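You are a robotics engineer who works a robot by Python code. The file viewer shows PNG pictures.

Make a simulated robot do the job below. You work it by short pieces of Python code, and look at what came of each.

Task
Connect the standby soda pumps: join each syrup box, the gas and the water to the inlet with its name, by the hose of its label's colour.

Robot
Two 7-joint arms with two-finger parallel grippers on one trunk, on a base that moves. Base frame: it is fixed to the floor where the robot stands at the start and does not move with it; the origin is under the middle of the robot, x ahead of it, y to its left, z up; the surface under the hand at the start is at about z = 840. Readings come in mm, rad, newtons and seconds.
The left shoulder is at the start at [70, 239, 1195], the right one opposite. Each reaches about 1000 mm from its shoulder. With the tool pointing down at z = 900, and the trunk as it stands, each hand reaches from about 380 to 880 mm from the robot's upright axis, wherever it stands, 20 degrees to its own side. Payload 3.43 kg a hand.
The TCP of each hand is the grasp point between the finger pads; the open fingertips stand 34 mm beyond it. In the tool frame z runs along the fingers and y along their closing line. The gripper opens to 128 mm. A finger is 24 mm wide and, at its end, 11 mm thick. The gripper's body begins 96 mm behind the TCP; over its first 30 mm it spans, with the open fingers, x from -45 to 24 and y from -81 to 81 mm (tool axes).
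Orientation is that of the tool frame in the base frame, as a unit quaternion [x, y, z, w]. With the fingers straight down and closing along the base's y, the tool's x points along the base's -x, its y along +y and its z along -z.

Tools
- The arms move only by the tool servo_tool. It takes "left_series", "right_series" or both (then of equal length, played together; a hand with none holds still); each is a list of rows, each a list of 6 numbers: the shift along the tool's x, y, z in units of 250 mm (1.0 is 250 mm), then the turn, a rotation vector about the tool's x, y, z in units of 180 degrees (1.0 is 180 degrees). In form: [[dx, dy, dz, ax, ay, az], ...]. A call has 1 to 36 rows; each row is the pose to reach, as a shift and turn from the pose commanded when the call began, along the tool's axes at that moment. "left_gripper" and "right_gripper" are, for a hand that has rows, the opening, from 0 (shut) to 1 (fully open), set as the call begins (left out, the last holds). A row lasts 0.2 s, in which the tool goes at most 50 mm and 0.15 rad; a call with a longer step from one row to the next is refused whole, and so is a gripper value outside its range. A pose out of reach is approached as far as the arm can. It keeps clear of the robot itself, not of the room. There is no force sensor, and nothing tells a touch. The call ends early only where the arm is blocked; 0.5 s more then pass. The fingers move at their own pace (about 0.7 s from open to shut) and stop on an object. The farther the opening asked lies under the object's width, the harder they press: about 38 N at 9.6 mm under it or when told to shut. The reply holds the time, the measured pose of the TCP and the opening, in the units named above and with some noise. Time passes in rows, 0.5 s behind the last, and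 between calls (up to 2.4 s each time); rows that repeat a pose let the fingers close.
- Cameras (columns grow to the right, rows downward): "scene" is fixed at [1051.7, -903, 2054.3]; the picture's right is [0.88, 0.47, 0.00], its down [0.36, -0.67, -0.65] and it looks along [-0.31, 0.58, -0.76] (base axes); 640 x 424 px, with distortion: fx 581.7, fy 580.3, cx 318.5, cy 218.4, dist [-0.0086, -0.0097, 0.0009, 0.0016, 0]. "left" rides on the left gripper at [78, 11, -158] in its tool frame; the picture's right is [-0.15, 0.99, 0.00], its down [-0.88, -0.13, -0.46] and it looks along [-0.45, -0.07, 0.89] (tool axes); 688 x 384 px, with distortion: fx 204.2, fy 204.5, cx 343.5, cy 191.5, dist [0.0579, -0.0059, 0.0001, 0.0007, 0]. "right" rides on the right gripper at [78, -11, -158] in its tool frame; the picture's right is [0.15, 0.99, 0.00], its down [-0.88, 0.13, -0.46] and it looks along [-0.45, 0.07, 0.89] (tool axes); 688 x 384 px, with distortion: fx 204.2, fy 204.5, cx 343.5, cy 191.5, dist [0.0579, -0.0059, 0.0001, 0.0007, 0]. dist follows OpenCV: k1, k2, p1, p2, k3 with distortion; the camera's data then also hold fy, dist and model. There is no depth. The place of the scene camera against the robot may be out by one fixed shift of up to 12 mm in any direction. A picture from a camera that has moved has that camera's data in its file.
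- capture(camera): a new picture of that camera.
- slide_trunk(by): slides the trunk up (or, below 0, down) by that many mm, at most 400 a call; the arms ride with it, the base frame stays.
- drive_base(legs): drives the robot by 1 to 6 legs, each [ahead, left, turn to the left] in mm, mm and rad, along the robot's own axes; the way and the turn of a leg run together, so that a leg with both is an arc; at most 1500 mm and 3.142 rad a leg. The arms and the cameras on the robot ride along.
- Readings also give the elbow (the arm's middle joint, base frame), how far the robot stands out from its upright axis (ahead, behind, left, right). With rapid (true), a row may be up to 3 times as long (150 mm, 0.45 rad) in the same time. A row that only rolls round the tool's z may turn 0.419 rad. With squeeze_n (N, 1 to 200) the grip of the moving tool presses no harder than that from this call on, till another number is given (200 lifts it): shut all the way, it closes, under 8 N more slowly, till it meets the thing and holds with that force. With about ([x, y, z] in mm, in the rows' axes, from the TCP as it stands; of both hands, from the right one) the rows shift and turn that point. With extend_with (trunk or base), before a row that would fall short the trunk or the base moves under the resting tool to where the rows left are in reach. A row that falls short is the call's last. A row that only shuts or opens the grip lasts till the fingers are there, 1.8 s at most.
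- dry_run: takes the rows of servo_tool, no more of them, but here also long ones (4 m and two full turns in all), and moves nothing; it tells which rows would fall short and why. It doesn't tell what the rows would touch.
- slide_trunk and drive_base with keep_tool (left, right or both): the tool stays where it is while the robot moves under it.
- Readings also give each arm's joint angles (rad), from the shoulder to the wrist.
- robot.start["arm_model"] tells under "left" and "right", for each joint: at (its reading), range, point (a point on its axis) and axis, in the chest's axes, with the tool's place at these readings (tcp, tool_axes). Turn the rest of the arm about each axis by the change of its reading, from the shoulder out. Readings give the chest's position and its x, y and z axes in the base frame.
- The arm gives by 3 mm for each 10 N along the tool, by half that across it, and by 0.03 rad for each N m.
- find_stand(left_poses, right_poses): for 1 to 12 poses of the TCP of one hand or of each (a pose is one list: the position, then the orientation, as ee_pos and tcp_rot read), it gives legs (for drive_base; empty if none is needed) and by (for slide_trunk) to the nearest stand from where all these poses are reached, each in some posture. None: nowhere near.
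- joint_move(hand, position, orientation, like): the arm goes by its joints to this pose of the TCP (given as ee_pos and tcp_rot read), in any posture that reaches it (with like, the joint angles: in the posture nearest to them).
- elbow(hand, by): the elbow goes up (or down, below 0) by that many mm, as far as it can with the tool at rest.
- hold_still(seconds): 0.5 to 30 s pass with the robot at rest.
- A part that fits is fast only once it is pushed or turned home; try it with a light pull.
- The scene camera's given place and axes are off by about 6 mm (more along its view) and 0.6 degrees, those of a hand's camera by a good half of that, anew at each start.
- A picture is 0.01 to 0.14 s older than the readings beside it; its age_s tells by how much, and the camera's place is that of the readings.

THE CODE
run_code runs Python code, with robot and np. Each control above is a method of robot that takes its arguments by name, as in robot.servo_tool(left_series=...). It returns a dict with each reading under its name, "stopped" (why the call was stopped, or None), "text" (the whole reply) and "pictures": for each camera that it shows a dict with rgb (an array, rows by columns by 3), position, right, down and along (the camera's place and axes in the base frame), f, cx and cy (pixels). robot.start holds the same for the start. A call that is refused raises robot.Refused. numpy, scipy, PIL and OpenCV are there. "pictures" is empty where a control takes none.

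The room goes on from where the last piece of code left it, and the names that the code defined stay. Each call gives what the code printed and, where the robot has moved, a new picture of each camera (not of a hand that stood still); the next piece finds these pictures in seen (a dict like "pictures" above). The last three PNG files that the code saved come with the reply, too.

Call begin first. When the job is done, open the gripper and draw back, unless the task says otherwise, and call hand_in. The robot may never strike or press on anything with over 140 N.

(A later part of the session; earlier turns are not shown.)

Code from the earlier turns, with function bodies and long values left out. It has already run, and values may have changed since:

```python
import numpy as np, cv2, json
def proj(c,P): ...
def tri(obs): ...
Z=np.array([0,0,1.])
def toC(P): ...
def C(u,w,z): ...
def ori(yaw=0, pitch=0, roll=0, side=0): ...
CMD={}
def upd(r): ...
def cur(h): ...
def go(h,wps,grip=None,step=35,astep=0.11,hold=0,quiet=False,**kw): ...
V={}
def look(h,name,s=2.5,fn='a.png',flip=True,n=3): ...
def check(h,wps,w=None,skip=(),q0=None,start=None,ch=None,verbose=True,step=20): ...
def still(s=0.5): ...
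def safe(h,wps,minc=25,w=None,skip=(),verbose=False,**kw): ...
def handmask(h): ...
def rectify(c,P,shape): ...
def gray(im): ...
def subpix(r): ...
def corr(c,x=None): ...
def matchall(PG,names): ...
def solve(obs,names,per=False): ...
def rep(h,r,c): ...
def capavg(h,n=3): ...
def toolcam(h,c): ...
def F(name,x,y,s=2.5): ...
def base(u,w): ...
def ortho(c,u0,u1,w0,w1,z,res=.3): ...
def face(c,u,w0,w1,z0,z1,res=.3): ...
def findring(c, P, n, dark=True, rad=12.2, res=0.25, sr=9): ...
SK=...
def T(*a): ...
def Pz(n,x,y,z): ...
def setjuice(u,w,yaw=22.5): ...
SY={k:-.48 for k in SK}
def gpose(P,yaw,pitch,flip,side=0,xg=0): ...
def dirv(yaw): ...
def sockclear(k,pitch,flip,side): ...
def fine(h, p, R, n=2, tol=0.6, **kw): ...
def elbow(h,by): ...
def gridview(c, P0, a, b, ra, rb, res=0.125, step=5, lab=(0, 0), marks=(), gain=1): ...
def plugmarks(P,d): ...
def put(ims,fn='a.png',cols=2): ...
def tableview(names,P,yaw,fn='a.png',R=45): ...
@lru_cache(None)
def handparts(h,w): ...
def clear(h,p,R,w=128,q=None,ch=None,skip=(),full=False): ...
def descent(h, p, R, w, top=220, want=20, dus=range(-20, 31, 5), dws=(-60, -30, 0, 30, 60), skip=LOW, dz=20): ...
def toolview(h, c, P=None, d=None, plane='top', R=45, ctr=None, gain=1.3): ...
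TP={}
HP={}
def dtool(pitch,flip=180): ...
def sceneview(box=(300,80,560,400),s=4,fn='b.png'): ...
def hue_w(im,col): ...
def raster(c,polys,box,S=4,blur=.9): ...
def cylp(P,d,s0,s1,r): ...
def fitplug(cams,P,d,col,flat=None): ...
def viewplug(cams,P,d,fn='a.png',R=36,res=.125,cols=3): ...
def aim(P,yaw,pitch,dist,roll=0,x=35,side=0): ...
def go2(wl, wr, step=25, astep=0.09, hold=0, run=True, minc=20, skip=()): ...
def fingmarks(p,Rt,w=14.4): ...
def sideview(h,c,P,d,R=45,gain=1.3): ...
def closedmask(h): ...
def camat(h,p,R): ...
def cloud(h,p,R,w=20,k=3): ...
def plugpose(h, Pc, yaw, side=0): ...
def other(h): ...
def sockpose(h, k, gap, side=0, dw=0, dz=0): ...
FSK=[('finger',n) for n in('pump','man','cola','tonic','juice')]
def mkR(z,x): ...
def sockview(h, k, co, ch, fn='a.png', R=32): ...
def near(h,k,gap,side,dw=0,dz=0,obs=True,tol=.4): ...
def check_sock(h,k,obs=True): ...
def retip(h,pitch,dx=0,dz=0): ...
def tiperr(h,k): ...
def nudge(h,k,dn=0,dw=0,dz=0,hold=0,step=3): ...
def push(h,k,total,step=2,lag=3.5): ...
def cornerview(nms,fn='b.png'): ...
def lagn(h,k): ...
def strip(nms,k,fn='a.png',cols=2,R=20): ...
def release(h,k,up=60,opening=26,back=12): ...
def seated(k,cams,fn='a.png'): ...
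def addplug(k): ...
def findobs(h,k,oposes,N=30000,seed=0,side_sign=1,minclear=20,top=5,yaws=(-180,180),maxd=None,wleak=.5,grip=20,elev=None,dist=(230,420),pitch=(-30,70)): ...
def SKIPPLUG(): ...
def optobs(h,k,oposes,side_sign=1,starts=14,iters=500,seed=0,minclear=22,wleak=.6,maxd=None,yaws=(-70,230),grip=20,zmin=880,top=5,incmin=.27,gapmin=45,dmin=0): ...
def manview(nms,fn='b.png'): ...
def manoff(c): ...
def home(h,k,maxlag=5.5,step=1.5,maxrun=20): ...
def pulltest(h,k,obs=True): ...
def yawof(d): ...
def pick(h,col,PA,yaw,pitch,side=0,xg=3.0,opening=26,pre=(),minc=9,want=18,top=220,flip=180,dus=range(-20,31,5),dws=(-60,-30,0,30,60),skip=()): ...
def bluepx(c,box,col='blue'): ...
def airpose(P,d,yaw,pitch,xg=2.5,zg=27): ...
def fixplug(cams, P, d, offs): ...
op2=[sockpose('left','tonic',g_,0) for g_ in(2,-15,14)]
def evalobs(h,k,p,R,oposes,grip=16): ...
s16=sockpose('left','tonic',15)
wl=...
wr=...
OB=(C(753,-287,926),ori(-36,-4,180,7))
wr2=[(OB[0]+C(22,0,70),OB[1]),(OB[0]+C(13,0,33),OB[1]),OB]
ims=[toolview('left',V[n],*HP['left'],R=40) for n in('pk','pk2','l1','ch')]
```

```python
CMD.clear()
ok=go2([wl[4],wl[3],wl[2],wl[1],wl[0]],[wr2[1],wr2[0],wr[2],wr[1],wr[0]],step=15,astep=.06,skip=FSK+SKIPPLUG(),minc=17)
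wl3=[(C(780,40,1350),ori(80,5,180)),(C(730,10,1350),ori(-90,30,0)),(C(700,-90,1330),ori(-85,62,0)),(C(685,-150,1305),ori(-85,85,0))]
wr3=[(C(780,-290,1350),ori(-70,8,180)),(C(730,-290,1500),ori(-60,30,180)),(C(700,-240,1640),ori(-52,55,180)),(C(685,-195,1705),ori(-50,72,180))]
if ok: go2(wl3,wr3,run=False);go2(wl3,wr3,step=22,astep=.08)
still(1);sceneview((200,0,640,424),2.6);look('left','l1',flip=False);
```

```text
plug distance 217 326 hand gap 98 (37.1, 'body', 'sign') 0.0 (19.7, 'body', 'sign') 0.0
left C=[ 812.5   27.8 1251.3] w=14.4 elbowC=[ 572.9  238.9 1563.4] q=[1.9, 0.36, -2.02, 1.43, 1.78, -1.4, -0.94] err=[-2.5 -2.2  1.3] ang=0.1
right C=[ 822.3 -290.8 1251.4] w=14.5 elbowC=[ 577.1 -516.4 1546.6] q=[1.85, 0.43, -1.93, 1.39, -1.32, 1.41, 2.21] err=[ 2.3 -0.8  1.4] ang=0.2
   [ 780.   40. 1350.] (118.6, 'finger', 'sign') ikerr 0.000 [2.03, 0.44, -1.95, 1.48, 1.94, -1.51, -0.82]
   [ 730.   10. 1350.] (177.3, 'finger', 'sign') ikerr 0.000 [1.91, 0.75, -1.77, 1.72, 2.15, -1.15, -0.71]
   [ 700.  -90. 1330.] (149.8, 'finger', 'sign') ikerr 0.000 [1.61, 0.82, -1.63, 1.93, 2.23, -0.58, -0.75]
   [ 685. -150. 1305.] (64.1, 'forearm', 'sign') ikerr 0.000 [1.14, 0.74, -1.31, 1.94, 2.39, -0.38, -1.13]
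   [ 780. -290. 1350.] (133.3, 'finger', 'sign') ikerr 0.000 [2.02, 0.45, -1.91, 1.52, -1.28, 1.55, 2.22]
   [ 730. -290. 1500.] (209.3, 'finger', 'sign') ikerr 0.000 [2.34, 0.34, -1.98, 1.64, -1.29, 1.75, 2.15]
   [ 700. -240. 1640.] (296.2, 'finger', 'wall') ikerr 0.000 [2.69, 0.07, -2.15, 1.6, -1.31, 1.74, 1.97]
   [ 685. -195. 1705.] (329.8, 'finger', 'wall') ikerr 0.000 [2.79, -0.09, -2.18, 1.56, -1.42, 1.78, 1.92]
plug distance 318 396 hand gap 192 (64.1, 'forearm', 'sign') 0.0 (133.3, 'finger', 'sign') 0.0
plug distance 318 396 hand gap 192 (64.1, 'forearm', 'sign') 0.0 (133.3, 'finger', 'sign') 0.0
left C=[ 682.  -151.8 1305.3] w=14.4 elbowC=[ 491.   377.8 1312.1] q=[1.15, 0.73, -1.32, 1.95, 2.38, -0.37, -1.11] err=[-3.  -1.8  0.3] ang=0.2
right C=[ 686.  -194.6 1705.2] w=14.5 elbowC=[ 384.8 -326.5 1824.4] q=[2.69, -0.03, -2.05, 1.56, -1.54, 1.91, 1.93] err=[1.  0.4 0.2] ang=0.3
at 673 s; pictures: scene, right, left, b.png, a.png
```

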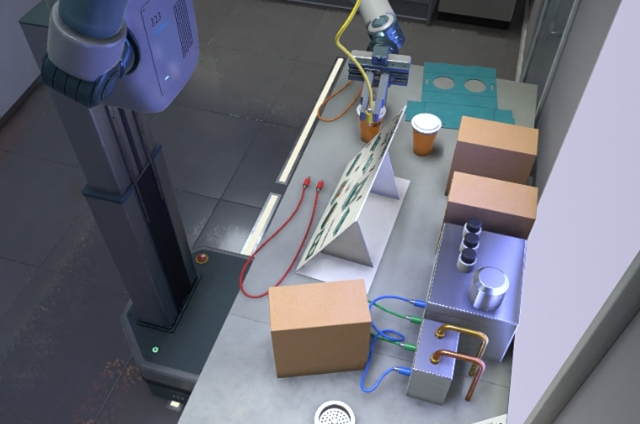

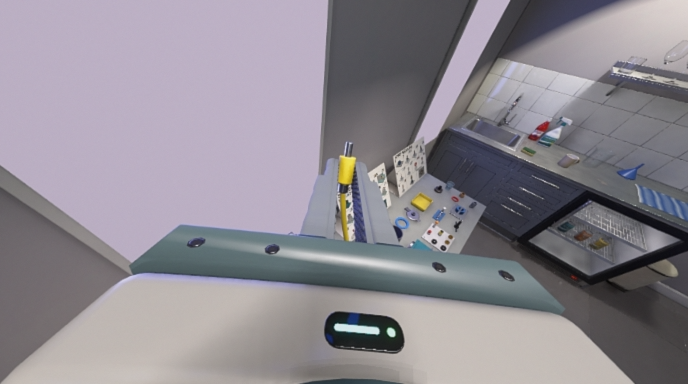

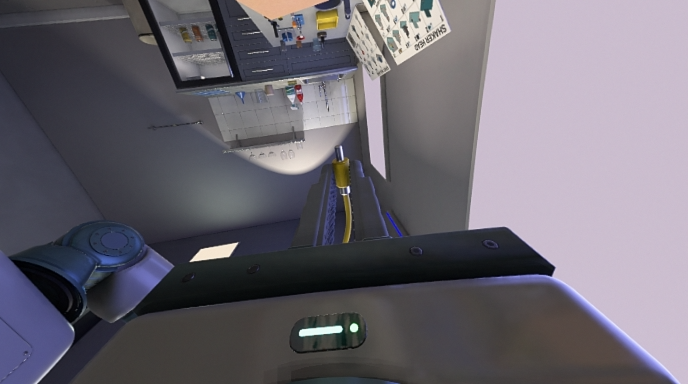

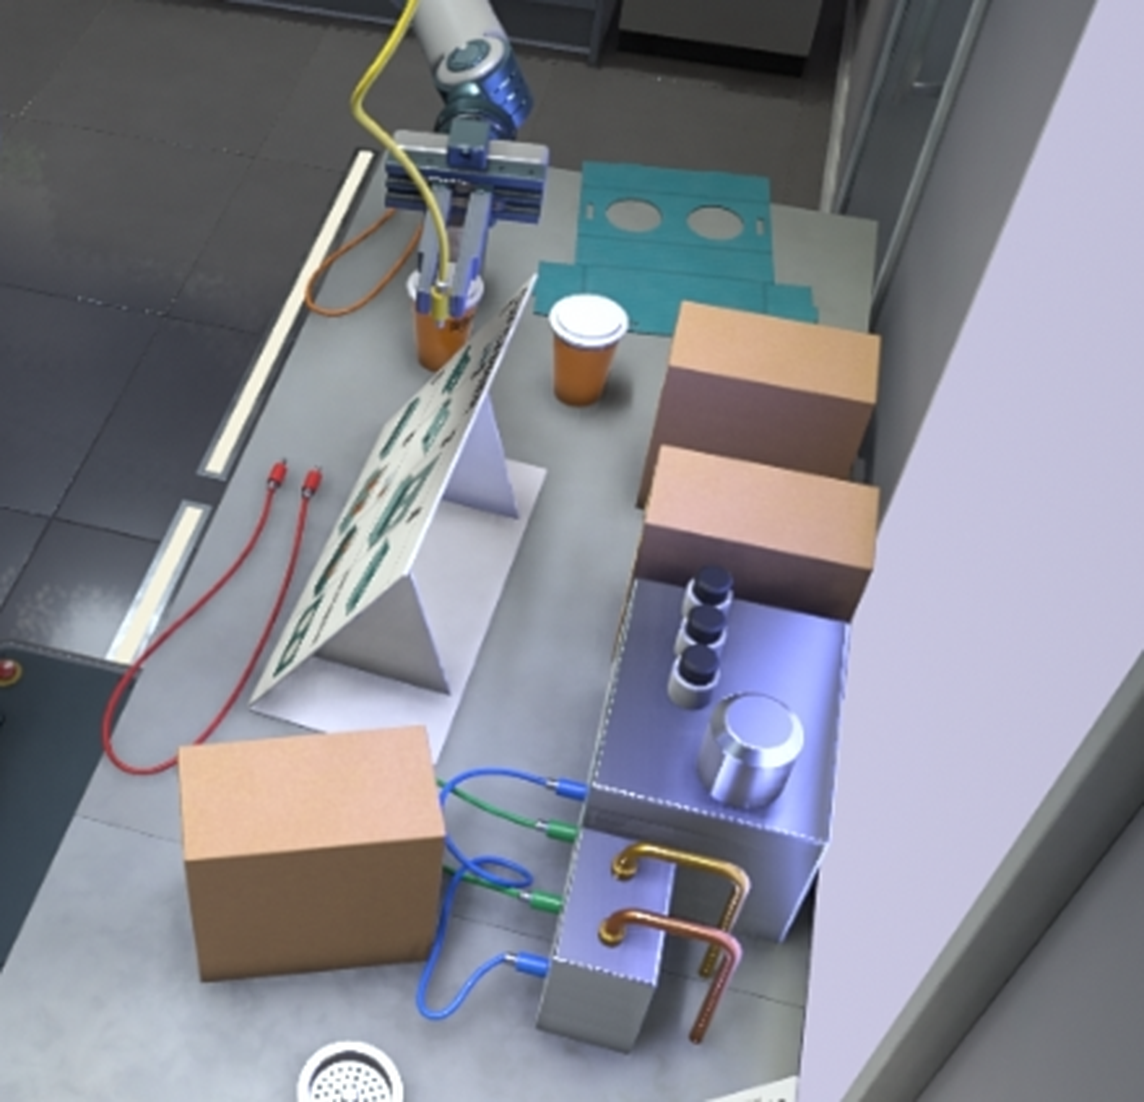

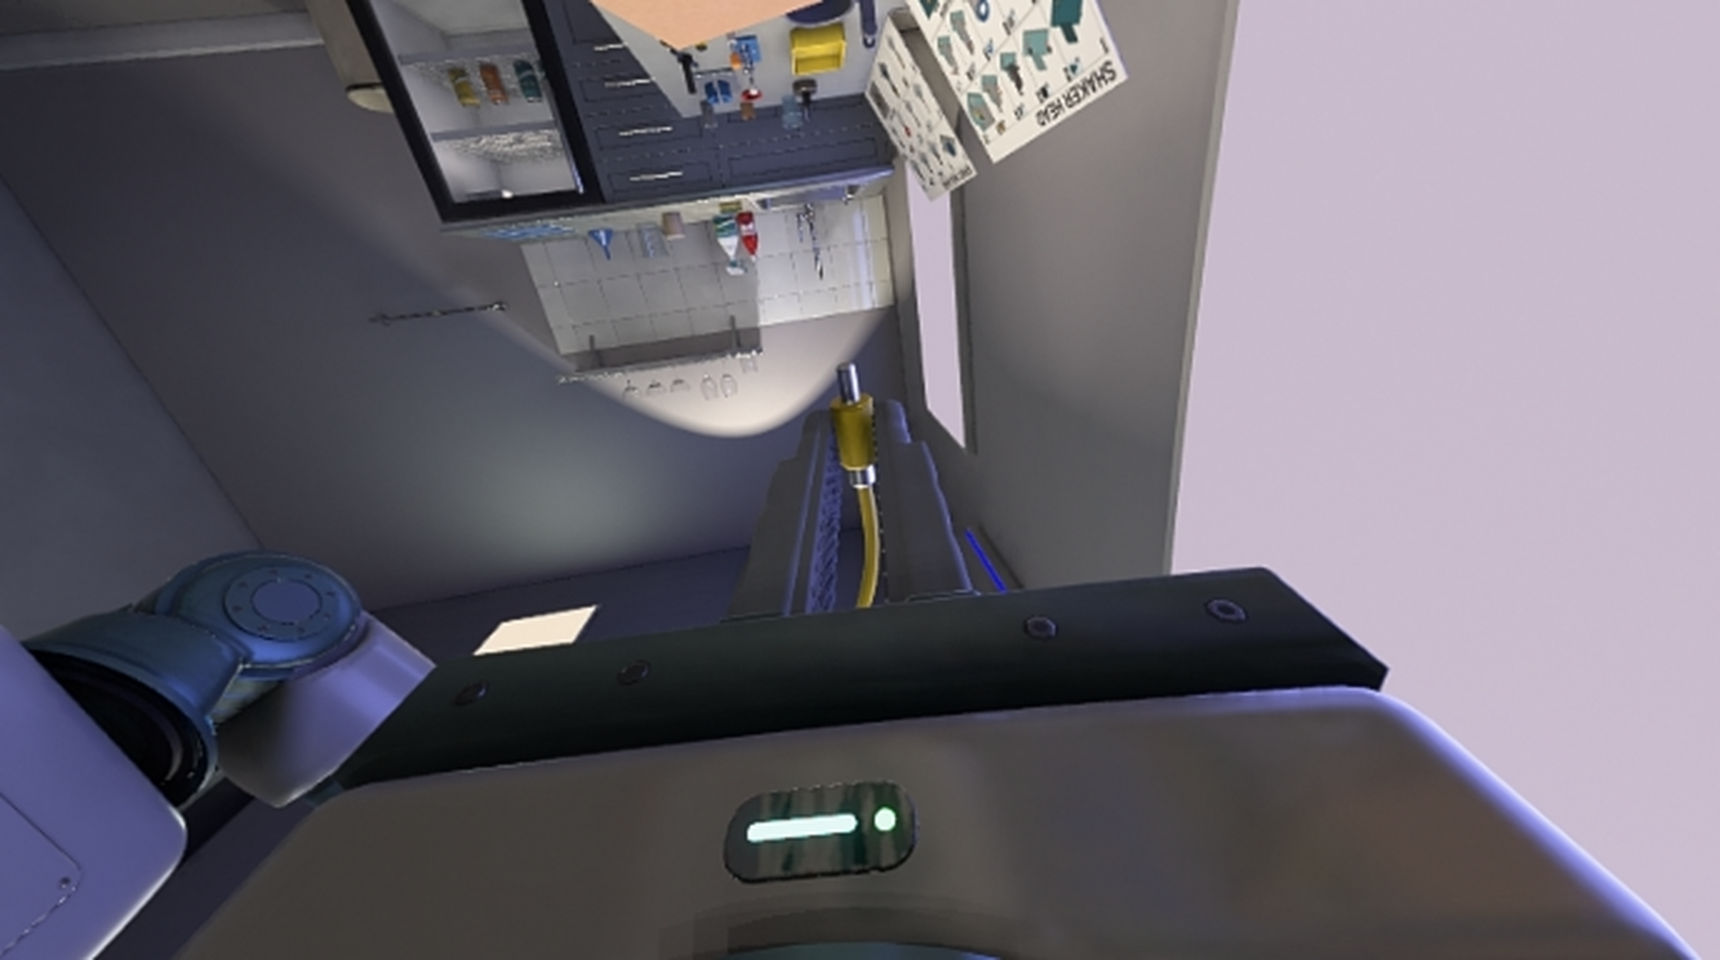

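```python
def findpx(c,P,col,r=30):
    q=proj(c,[P,P+Z*8]);s=max(1.5,np.linalg.norm(q[1]-q[0])*.55);x,y=q[0].round().astype(int)
    x0,y0=max(0,x-r),max(0,y-r);im=cv2.GaussianBlur(hue_w(c['rgb'][y0:y+r,x0:x+r].astype(np.float32),col),(0,0),s)
    j,i=np.unravel_index(im.argmax(),im.shape);return (c,x0+i,y0+j)
def airviews(h,col,Bg,yaw):
    sg=-1 if h=='left' else 1
    safe(h,aim(Bg,yaw+sg*15,78,120));still(1);c1=look(h,'d1',fn=None)
    safe(h,aim(Bg,yaw+sg*50,78,110));still(1);c2=look(h,'d2',fn=None)
    P,e=tri([findpx(c1,Bg,col),findpx(c2,Bg,col)]);print('rough',toC(P),e)
    if np.linalg.norm(P-Bg)>45 or max(e)>6: print('stopped');return None,None
    safe(h,[aim(P,yaw+sg*25,78,100),aim(P,yaw,78,85)]);still(1);c3=look(h,'d3',fn=None)
    P,d=fitplug([c2,c3],P,-Z,col);print(toC(P),toC(d*100));viewplug([c2,c3],P,d);return P,d
def airgrip(h,P,d,yaw,pitch,xg=3,zg=26):
    g=airpose(P,d,yaw,pitch,xg,zg)
    if not safe(h,[(g[0]-55*g[1][:,2],g[1]),g],step=14,hold=1): return
    fine(h,*g);still();c=look(h,'d5',fn=None);p,R=c['tcp'];e=R.T@(P-p)-[xg,0,zg];print('off',e)
    g2=(cur(h)[0]+.6*R@e,g[1])
    go(h,g2,grip=22/128,hold=2,quiet=True);go(h,g2,grip=0,hold=3);still()
    c=look(h,'d6',fn=None);p,R=c['tcp'];HP[h]=[R.T@(P-p)*[1,0,1],dtool(pitch)];print(HP[h])
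    put([toolview(h,V['d5'],R.T@(P-V['d5']['tcp'][0]),dtool(pitch)),toolview(h,c,*HP[h])],'c.png')
p,R=cur('right');safe('right',(p+10*Z,R),step=5)
p,R=cur('left');Bg=p+R@HP['left'][0]
go('left',(p,R),grip=44/128,hold=3,quiet=True);go('left',(p-75*R[:,2],R),step=12);still(6)
Pb,db=airviews('left','yellow',Bg,-85)
```

```text
right C=[ 685.7 -195.3 1715.5] w=14.5 elbowC=[ 383.4 -327.8 1828.6] q=[2.7, -0.03, -2.05, 1.54, -1.54, 1.92, 1.91] err=[ 0.7 -0.3  0.5] ang=0.2
left C=[ 676.6  -76.2 1310.4] w=44.3 elbowC=[ 439.7  422.2 1309.3] q=[1.04, 0.87, -1.18, 1.96, 2.46, -0.52, -1.2] err=[-1.9 -0.7 -1.1] ang=0.3
left C=[ 705.7  -72.4 1360.5] w=44.3 elbowC=[ 500.4  385.3 1353.2] q=[1.26, 0.75, -1.18, 1.69, 2.52, -0.96, -1.18] err=[-1.  -1.7  1.1] ang=0.1
left C=[ 755.5 -109.7 1357. ] w=44.3 elbowC=[ 601.   175.5 1377.9] q=[1.37, 0.21, -1.1, 0.75, 2.52, -1.92, -1.5] err=[-3.  -1.5 -0.3] ang=0.2
rough [ 670.2 -160.9 1299.5] [1.4, 1.4]
left C=[ 660.   -86.2 1351.4] w=44.3 elbowC=[ 459.3  422.8 1347.3] q=[1.19, 0.88, -1.18, 2.06, 2.17, -0.54, -0.78] err=[-3.6 -0.8  0. ] ang=0.2
[ 669.1 -164.9 1299.5] [-22.7  11.7 -96.7]
at 692 s; pictures: scene, right, left, a.png
```

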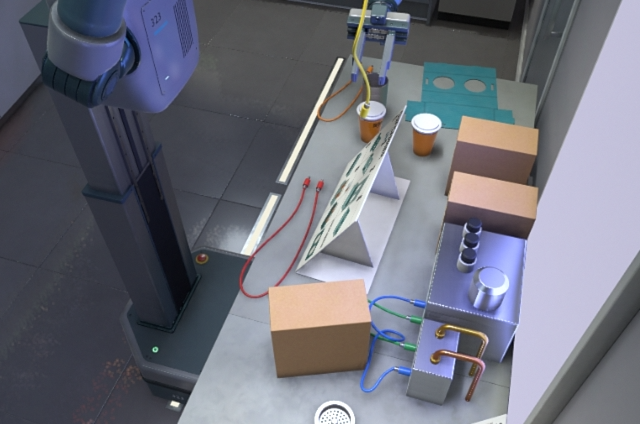

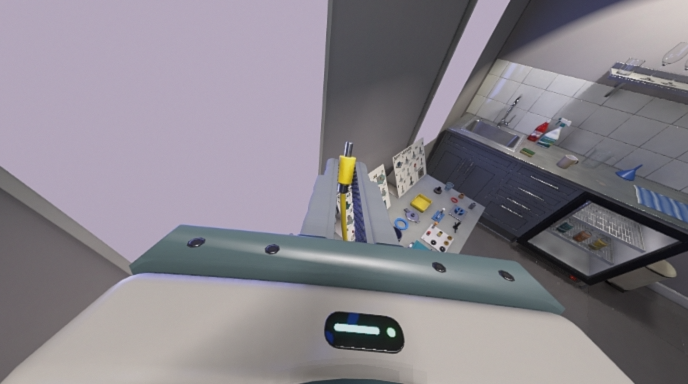

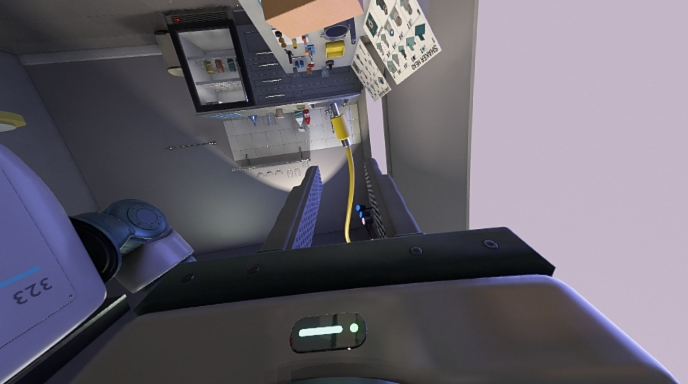

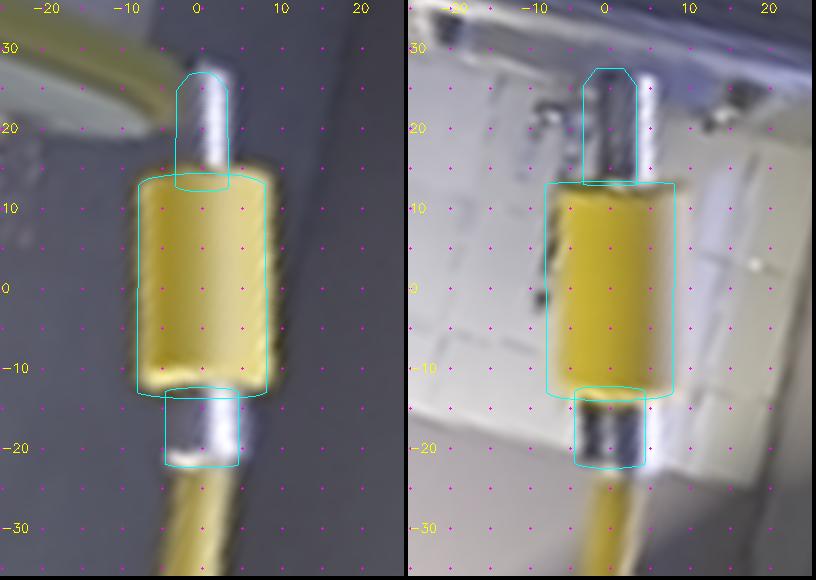

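```python
Pb,db=fixplug([V['d2'],V['d3']],Pb,db,[(.4,.8,-.005),(1.7,0,.01)]);print(toC(Pb),toC(db*100))
viewplug([V['d2'],V['d3']],Pb,db)
g=airpose(Pb,db,-90,13,3,26);check('left',[(g[0]-55*g[1][:,2],g[1]),g])
airgrip('left',Pb,db,-90,13,3,26)
```

```text
[ 670.8 -163.9 1298.9] [-21.7  13.1 -96.7]
   [ 677.6  -89.1 1329.4] (124.5, 'forearm', 'sign') ikerr 0.000 [1.28, 0.79, -1.24, 1.87, 2.28, -0.81, -0.69]
   [ 673.4 -140.6 1310.5] (94.7, 'forearm', 'sign') ikerr 0.000 [1.28, 0.7, -1.3, 1.88, 2.19, -0.71, -0.63]
left C=[ 670.6 -140.8 1310.6] w=44.3 elbowC=[ 512.6  364.4 1355.1] q=[1.28, 0.7, -1.3, 1.89, 2.18, -0.71, -0.62] err=[-2.8 -0.3  0.1] ang=0.1
off [-1.  -0.9  0.1]
left C=[ 672.2 -140.9 1310. ] w=14.4 elbowC=[ 515.4  365.8 1356.8] q=[1.28, 0.7, -1.32, 1.88, 2.19, -0.7, -0.64] err=[-0.8 -0.1 -1.2] ang=0.3
[array([ 2.1,  0. , 25.9]), array([1. , 0. , 0.2])]
at 699 s; pictures: scene, left, a.png, c.png
```

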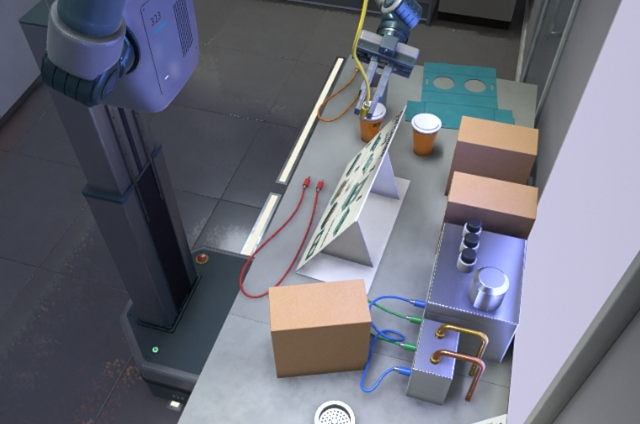

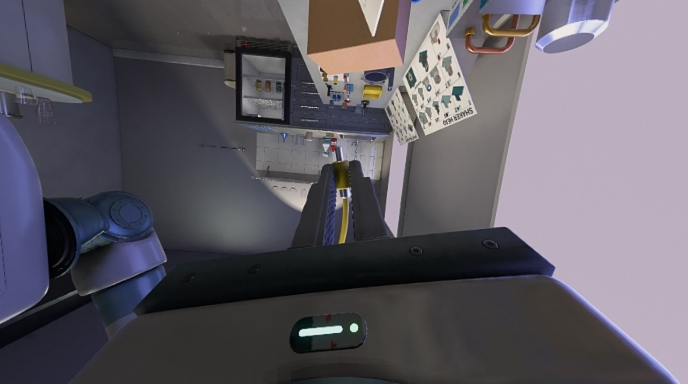

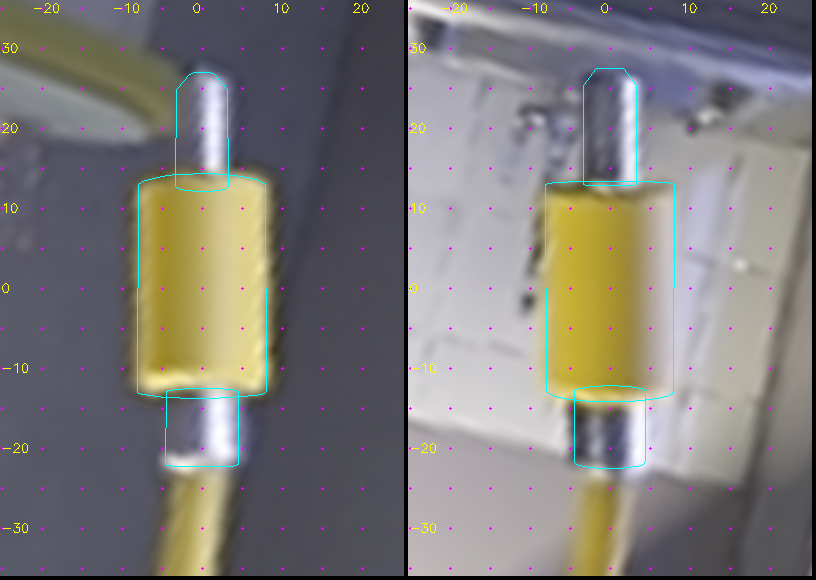

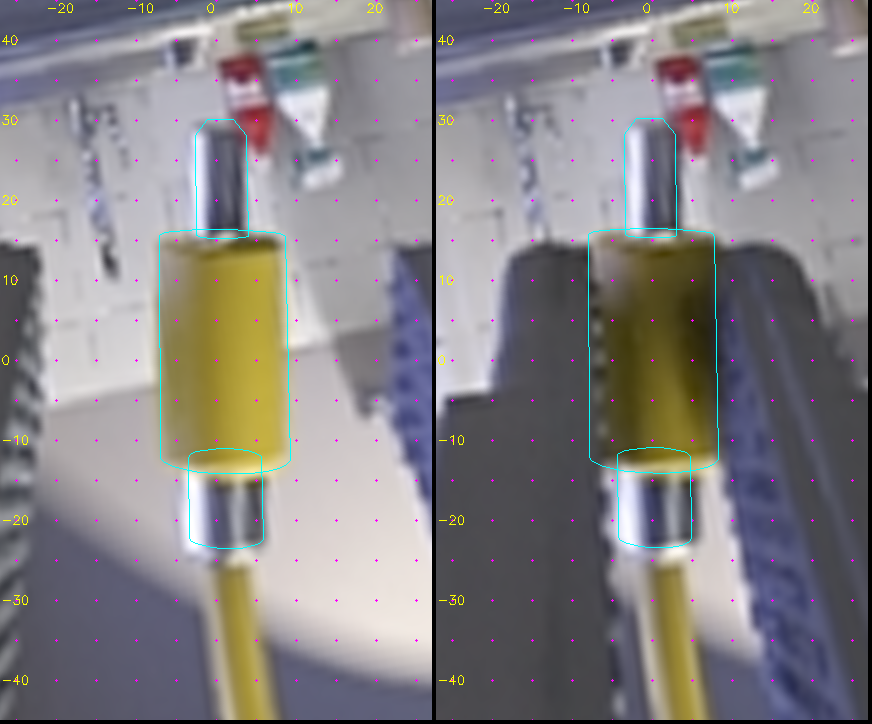

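```python
p,R=cur('left');go('left',(p,R),grip=24/128,hold=3,quiet=True);g2=(p-2.3*R[:,0],R);go('left',g2,hold=2);still(2)
c5=look('left','d5',fn=None)
go('left',g2,grip=0,hold=3);still();c=look('left','d6',fn=None);p,R=c['tcp'];HP['left']=[R.T@(Pb-p)*[1,0,1]-[.8,0,0],dtool(13)];print(HP['left'])
put([toolview('left',c5,*HP['left']),toolview('left',c,*HP['left'])],'c.png')
```

```text
left C=[ 673.9 -141.  1311. ] w=24.6 elbowC=[ 512.6  365.1 1356.7] q=[1.28, 0.7, -1.31, 1.88, 2.19, -0.7, -0.64] err=[ 0.5  0.7 -2.3] ang=0.3
left C=[ 673.7 -141.  1311. ] w=14.4 elbowC=[ 512.6  365.1 1356.7] q=[1.28, 0.7, -1.31, 1.88, 2.19, -0.7, -0.64] err=[ 0.2  0.6 -2.3] ang=0.3
[array([ 3.9, -0. , 26.3]), array([1. , 0. , 0.2])]
at 705 s; pictures: scene, c.png
```

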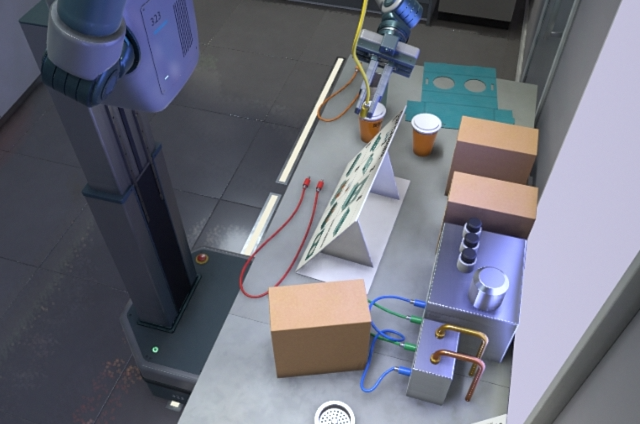

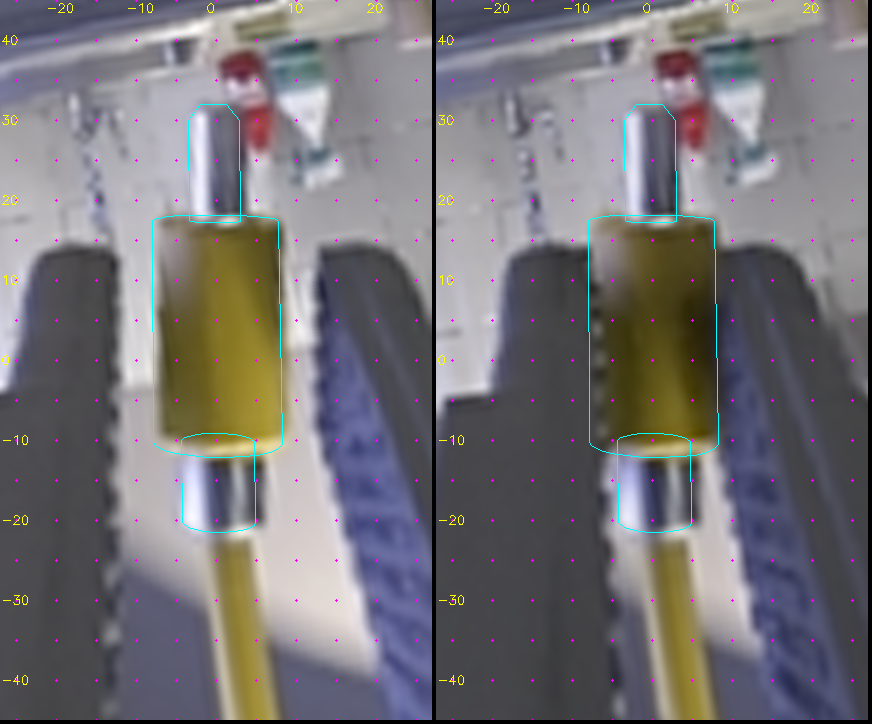

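```python
s16=sockpose('left','tonic',14)
ok=go2(wl3[2::-1],wr3[2::-1],step=22,astep=.08)
wl=wl[:3]+[(s16[0]+C(4,0,75),s16[1]),(s16[0]+C(2,0,35),s16[1]),s16]
if ok: ok=go2(wl[:3],wr[:3],step=15,astep=.06,skip=FSK+SKIPPLUG())
if ok and go2(wl[3:],wr2,step=10,astep=.05,skip=FSK+SKIPPLUG(),minc=17):
    fine('left',*s16);still(1);check_sock('left','tonic');print(tiperr('left','tonic'))
    TP['right']=V['co']['tcp'];TP['left']=V['ch']['tcp']
    put([sideview('right',V['ch'],*HP['right'],gain=1.8),sideview('left',V['co'],*HP['left'],gain=1.8)],'b.png')
```

```text
plug distance 318 390 hand gap 201 (113.2, 'forearm', 'sign') 0.0 (193.5, 'finger', 'sign') 0.0
left C=[ 779.9   41.3 1349.3] w=14.4 elbowC=[ 558.6  282.2 1562.3] q=[1.88, 0.48, -1.69, 1.48, 1.77, -1.69, -0.76] err=[-0.1  1.3 -0.7] ang=0.4
right C=[ 779.6 -289.7 1349.2] w=14.5 elbowC=[ 545.1 -512.2 1634.5] q=[2.09, 0.42, -2.04, 1.53, -1.2, 1.46, 2.2] err=[-0.4  0.3 -0.8] ang=0.2
plug distance 273 335 hand gap 139 (38.0, 'body', 'sign') 0.0 (46.6, 'body', 'sign') 0.0
left C=[ 816.8  -30.1 1039.3] w=14.4 elbowC=[ 595.   204.7 1395.4] q=[1.47, 0.29, -1.89, 1.35, 1.35, -1.23, -1.39] err=[ 1.8 -0.1 -0.7] ang=0.6
right C=[ 786.3 -302.1 1038.8] w=14.4 elbowC=[ 581.6 -538.1 1444.7] q=[1.61, 0.48, -2.13, 1.47, -1.46, 0.97, 1.92] err=[ 1.3 -2.1 -1.2] ang=0.2
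plug distance 217 269 hand gap 98 (21.8, 'wrist', 'sign') 0.0 (19.7, 'body', 'sign') 0.0
left C=[823.6 -71.  917.4] w=14.4 elbowC=[ 591.   163.2 1321.7] q=[1.3, 0.18, -1.98, 1.15, 1.25, -0.95, -1.98] err=[0.9 2.3 1.9] ang=0.2
right C=[ 754.  -286.   926.3] w=14.4 elbowC=[ 574.1 -527.6 1367.3] q=[1.42, 0.46, -2.13, 1.41, -1.55, 0.8, 1.6] err=[1.  1.  0.3] ang=0.1
by readings: gap 13.9 dw 0.1 dz 1.0  yaw -0.3 pitch 0.5
ring seen off by [ 0.   4.3 -3.9] 0.97
left C=[822.7 -72.9 915.8] w=14.4 elbowC=[ 588.5  163.8 1318.8] q=[1.3, 0.18, -1.98, 1.16, 1.23, -0.94, -1.97] err=[-0.   0.5  0.3] ang=0.6
[13.8  0.2  0.6]
at 724 s; pictures: scene, right, left, a.png, b.png
```

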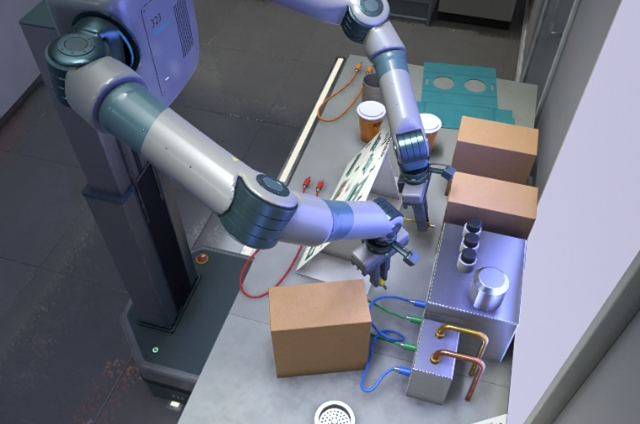

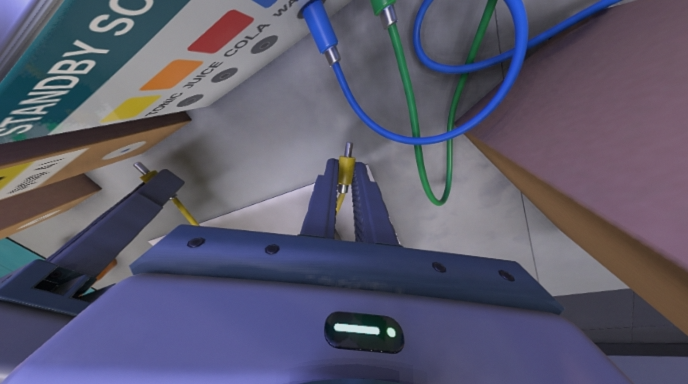

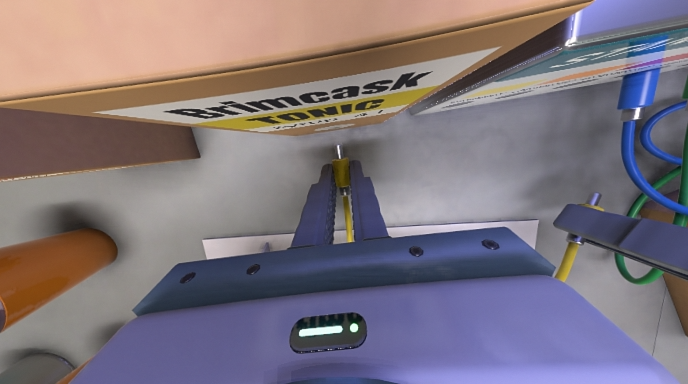

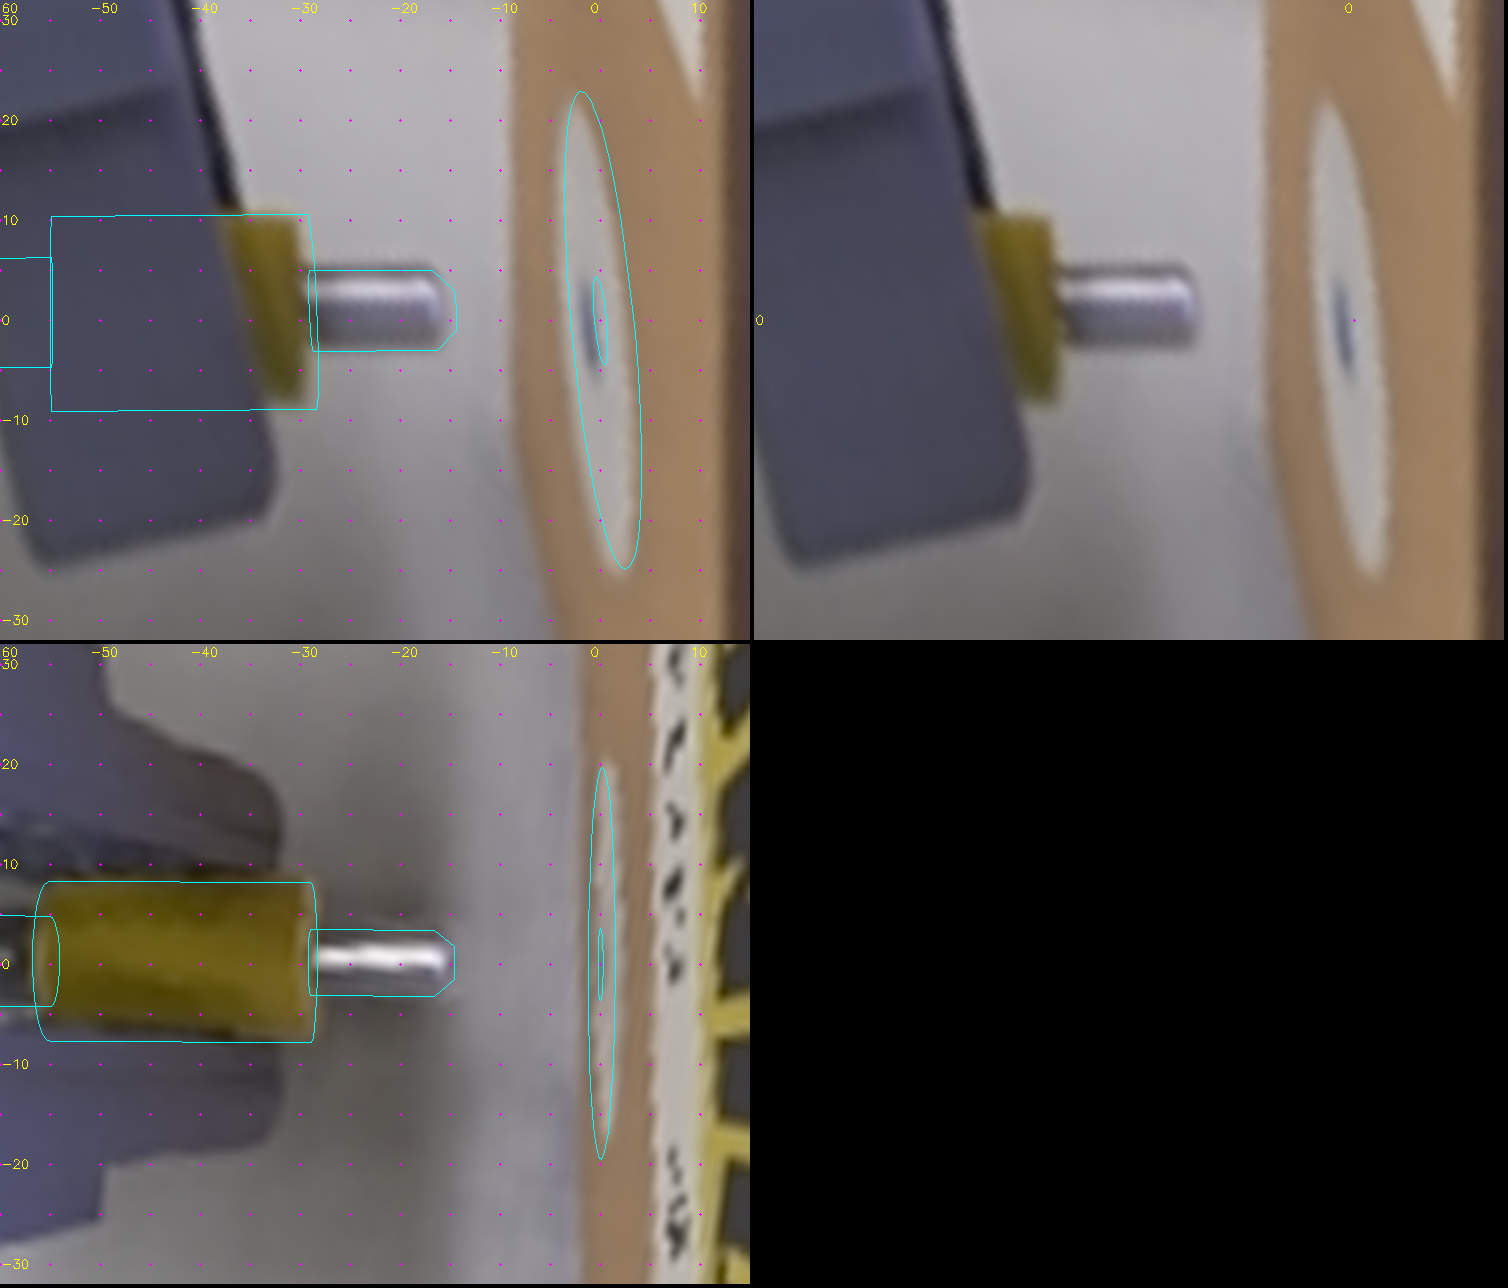

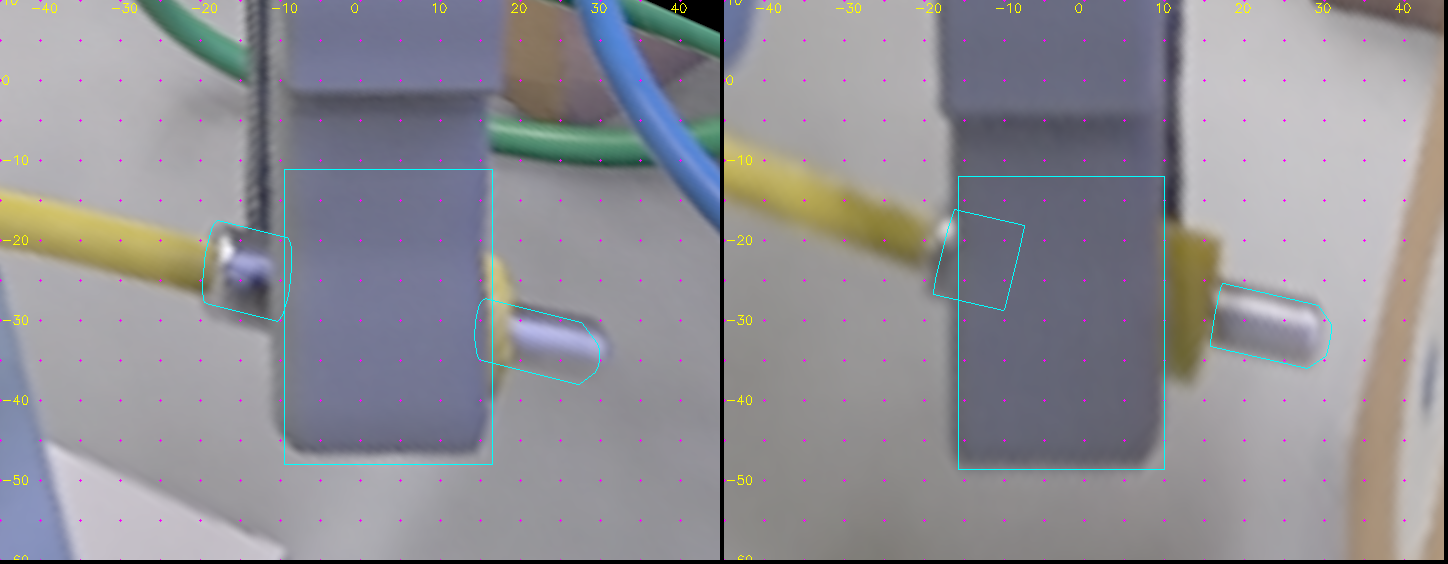

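```python
near('left','tonic',3,0,dw=.5,dz=-1.4);print(tiperr('left','tonic'))
def boxtop(c,k,fn='b.png'):
    n=dirv(SY[k]);a=np.cross(Z,n);P=SK[k]*[1,1,0]+1050*Z
    put([gridview(c,P+s*52*a,-a,n,(-12,12),(-8,14),res=.05,lab=(-s*52,0),step=1) for s in(1,-1)],fn)
boxtop(V['ch'],'tonic')
```

```text
by readings: gap 3.4 dw 0.3 dz -1.1  yaw 0.4 pitch 0.2
ring seen off by [ 0.   4.1 -3.9] 0.96
left C=[833.9 -72.9 914.1] w=14.4 elbowC=[ 586.2  153.6 1312. ] q=[1.29, 0.16, -1.96, 1.1, 1.26, -0.94, -2.02] err=[ 0.1  0.1 -0. ] ang=0.5
[ 2.8  0.8 -1.2]
at 727 s; pictures: scene, left, a.png, b.png
```

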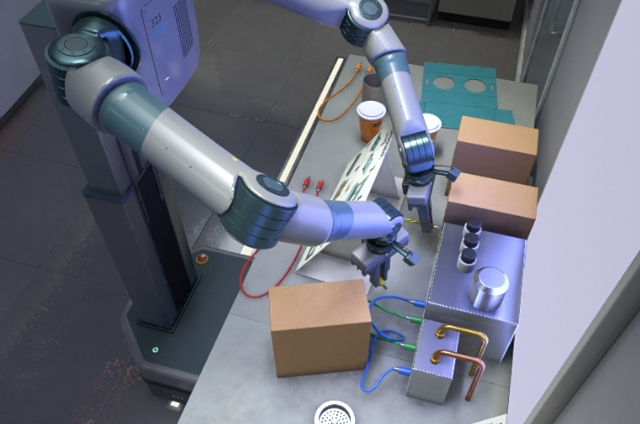

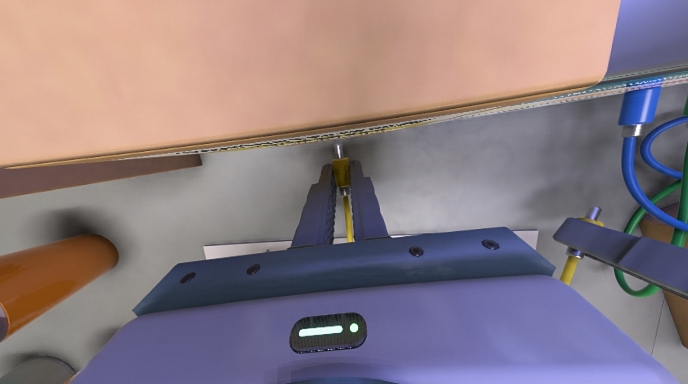

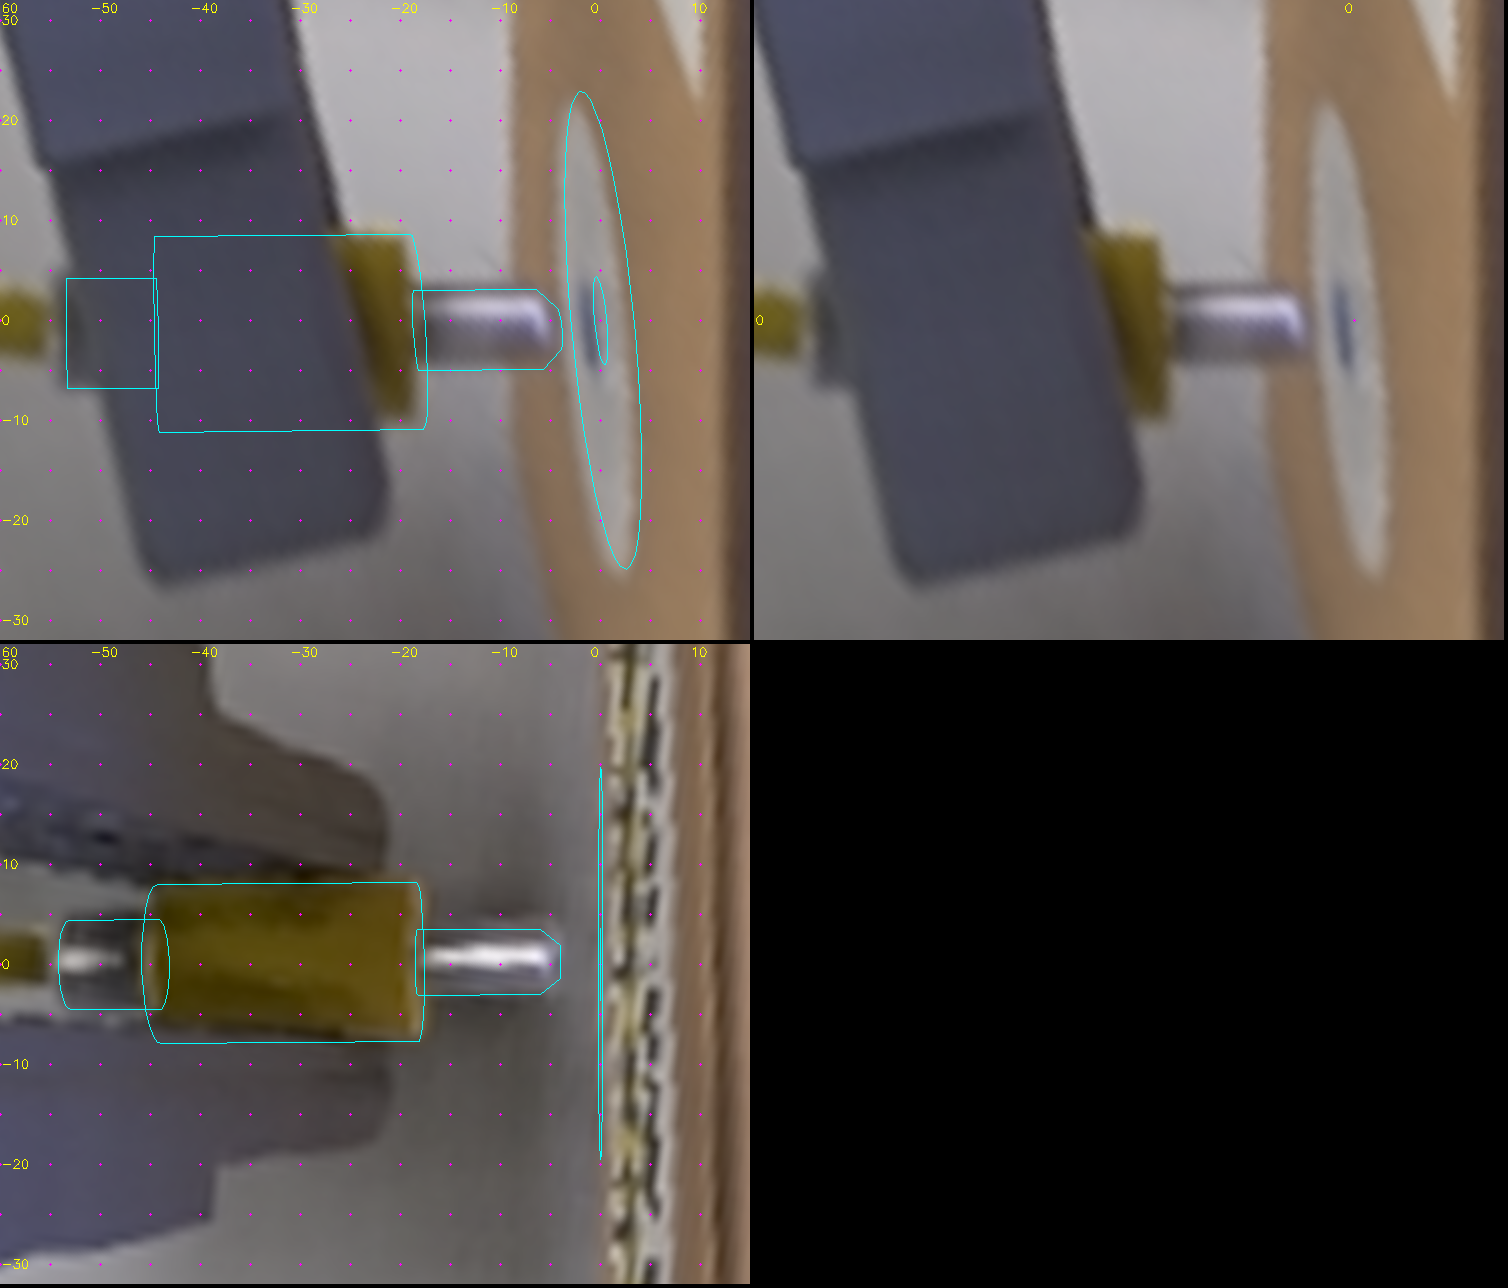

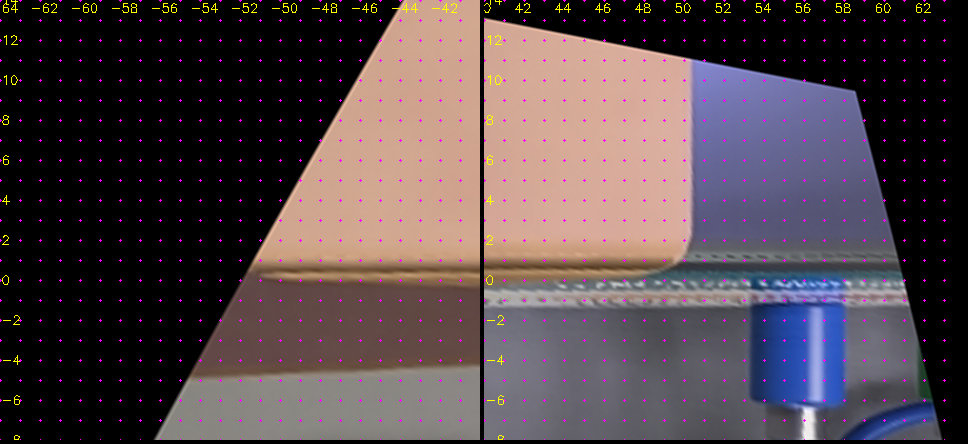

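```python
nudge('left','tonic',0,.3,-.4)
push('left','tonic',9,step=1.5,lag=2.4)
check_sock('left','tonic')
```

```text
cmd 1.3 gap,dw,dz [ 2.  -0.2 -1.6] lag 0.7 14.4
cmd -0.2 gap,dw,dz [ 0.6  1.  -2.5] lag 0.8 14.4
cmd -1.7 gap,dw,dz [-0.3  0.5 -1.6] lag 1.4 14.4
cmd -3.2 gap,dw,dz [-1.8  0.6 -1.4] lag 1.4 14.4
cmd -4.7 gap,dw,dz [-3.1  0.7 -2.7] lag 1.7 14.4
cmd -6.2 gap,dw,dz [-4.8  0.7 -2. ] lag 1.4 14.4
by readings: gap -4.6 dw 0.2 dz -1.4  yaw 0.4 pitch -0.1
ring seen off by [ 0.   3.4 -4.2] 0.79
left C=[841.7 -73.1 913.6] w=14.4 elbowC=[ 588.6  147.  1309.1] q=[1.28, 0.15, -1.95, 1.05, 1.28, -0.95, -2.06] err=[-1.1 -0.4 -0.1] ang=0.5
at 731 s; pictures: scene, left, a.png
```

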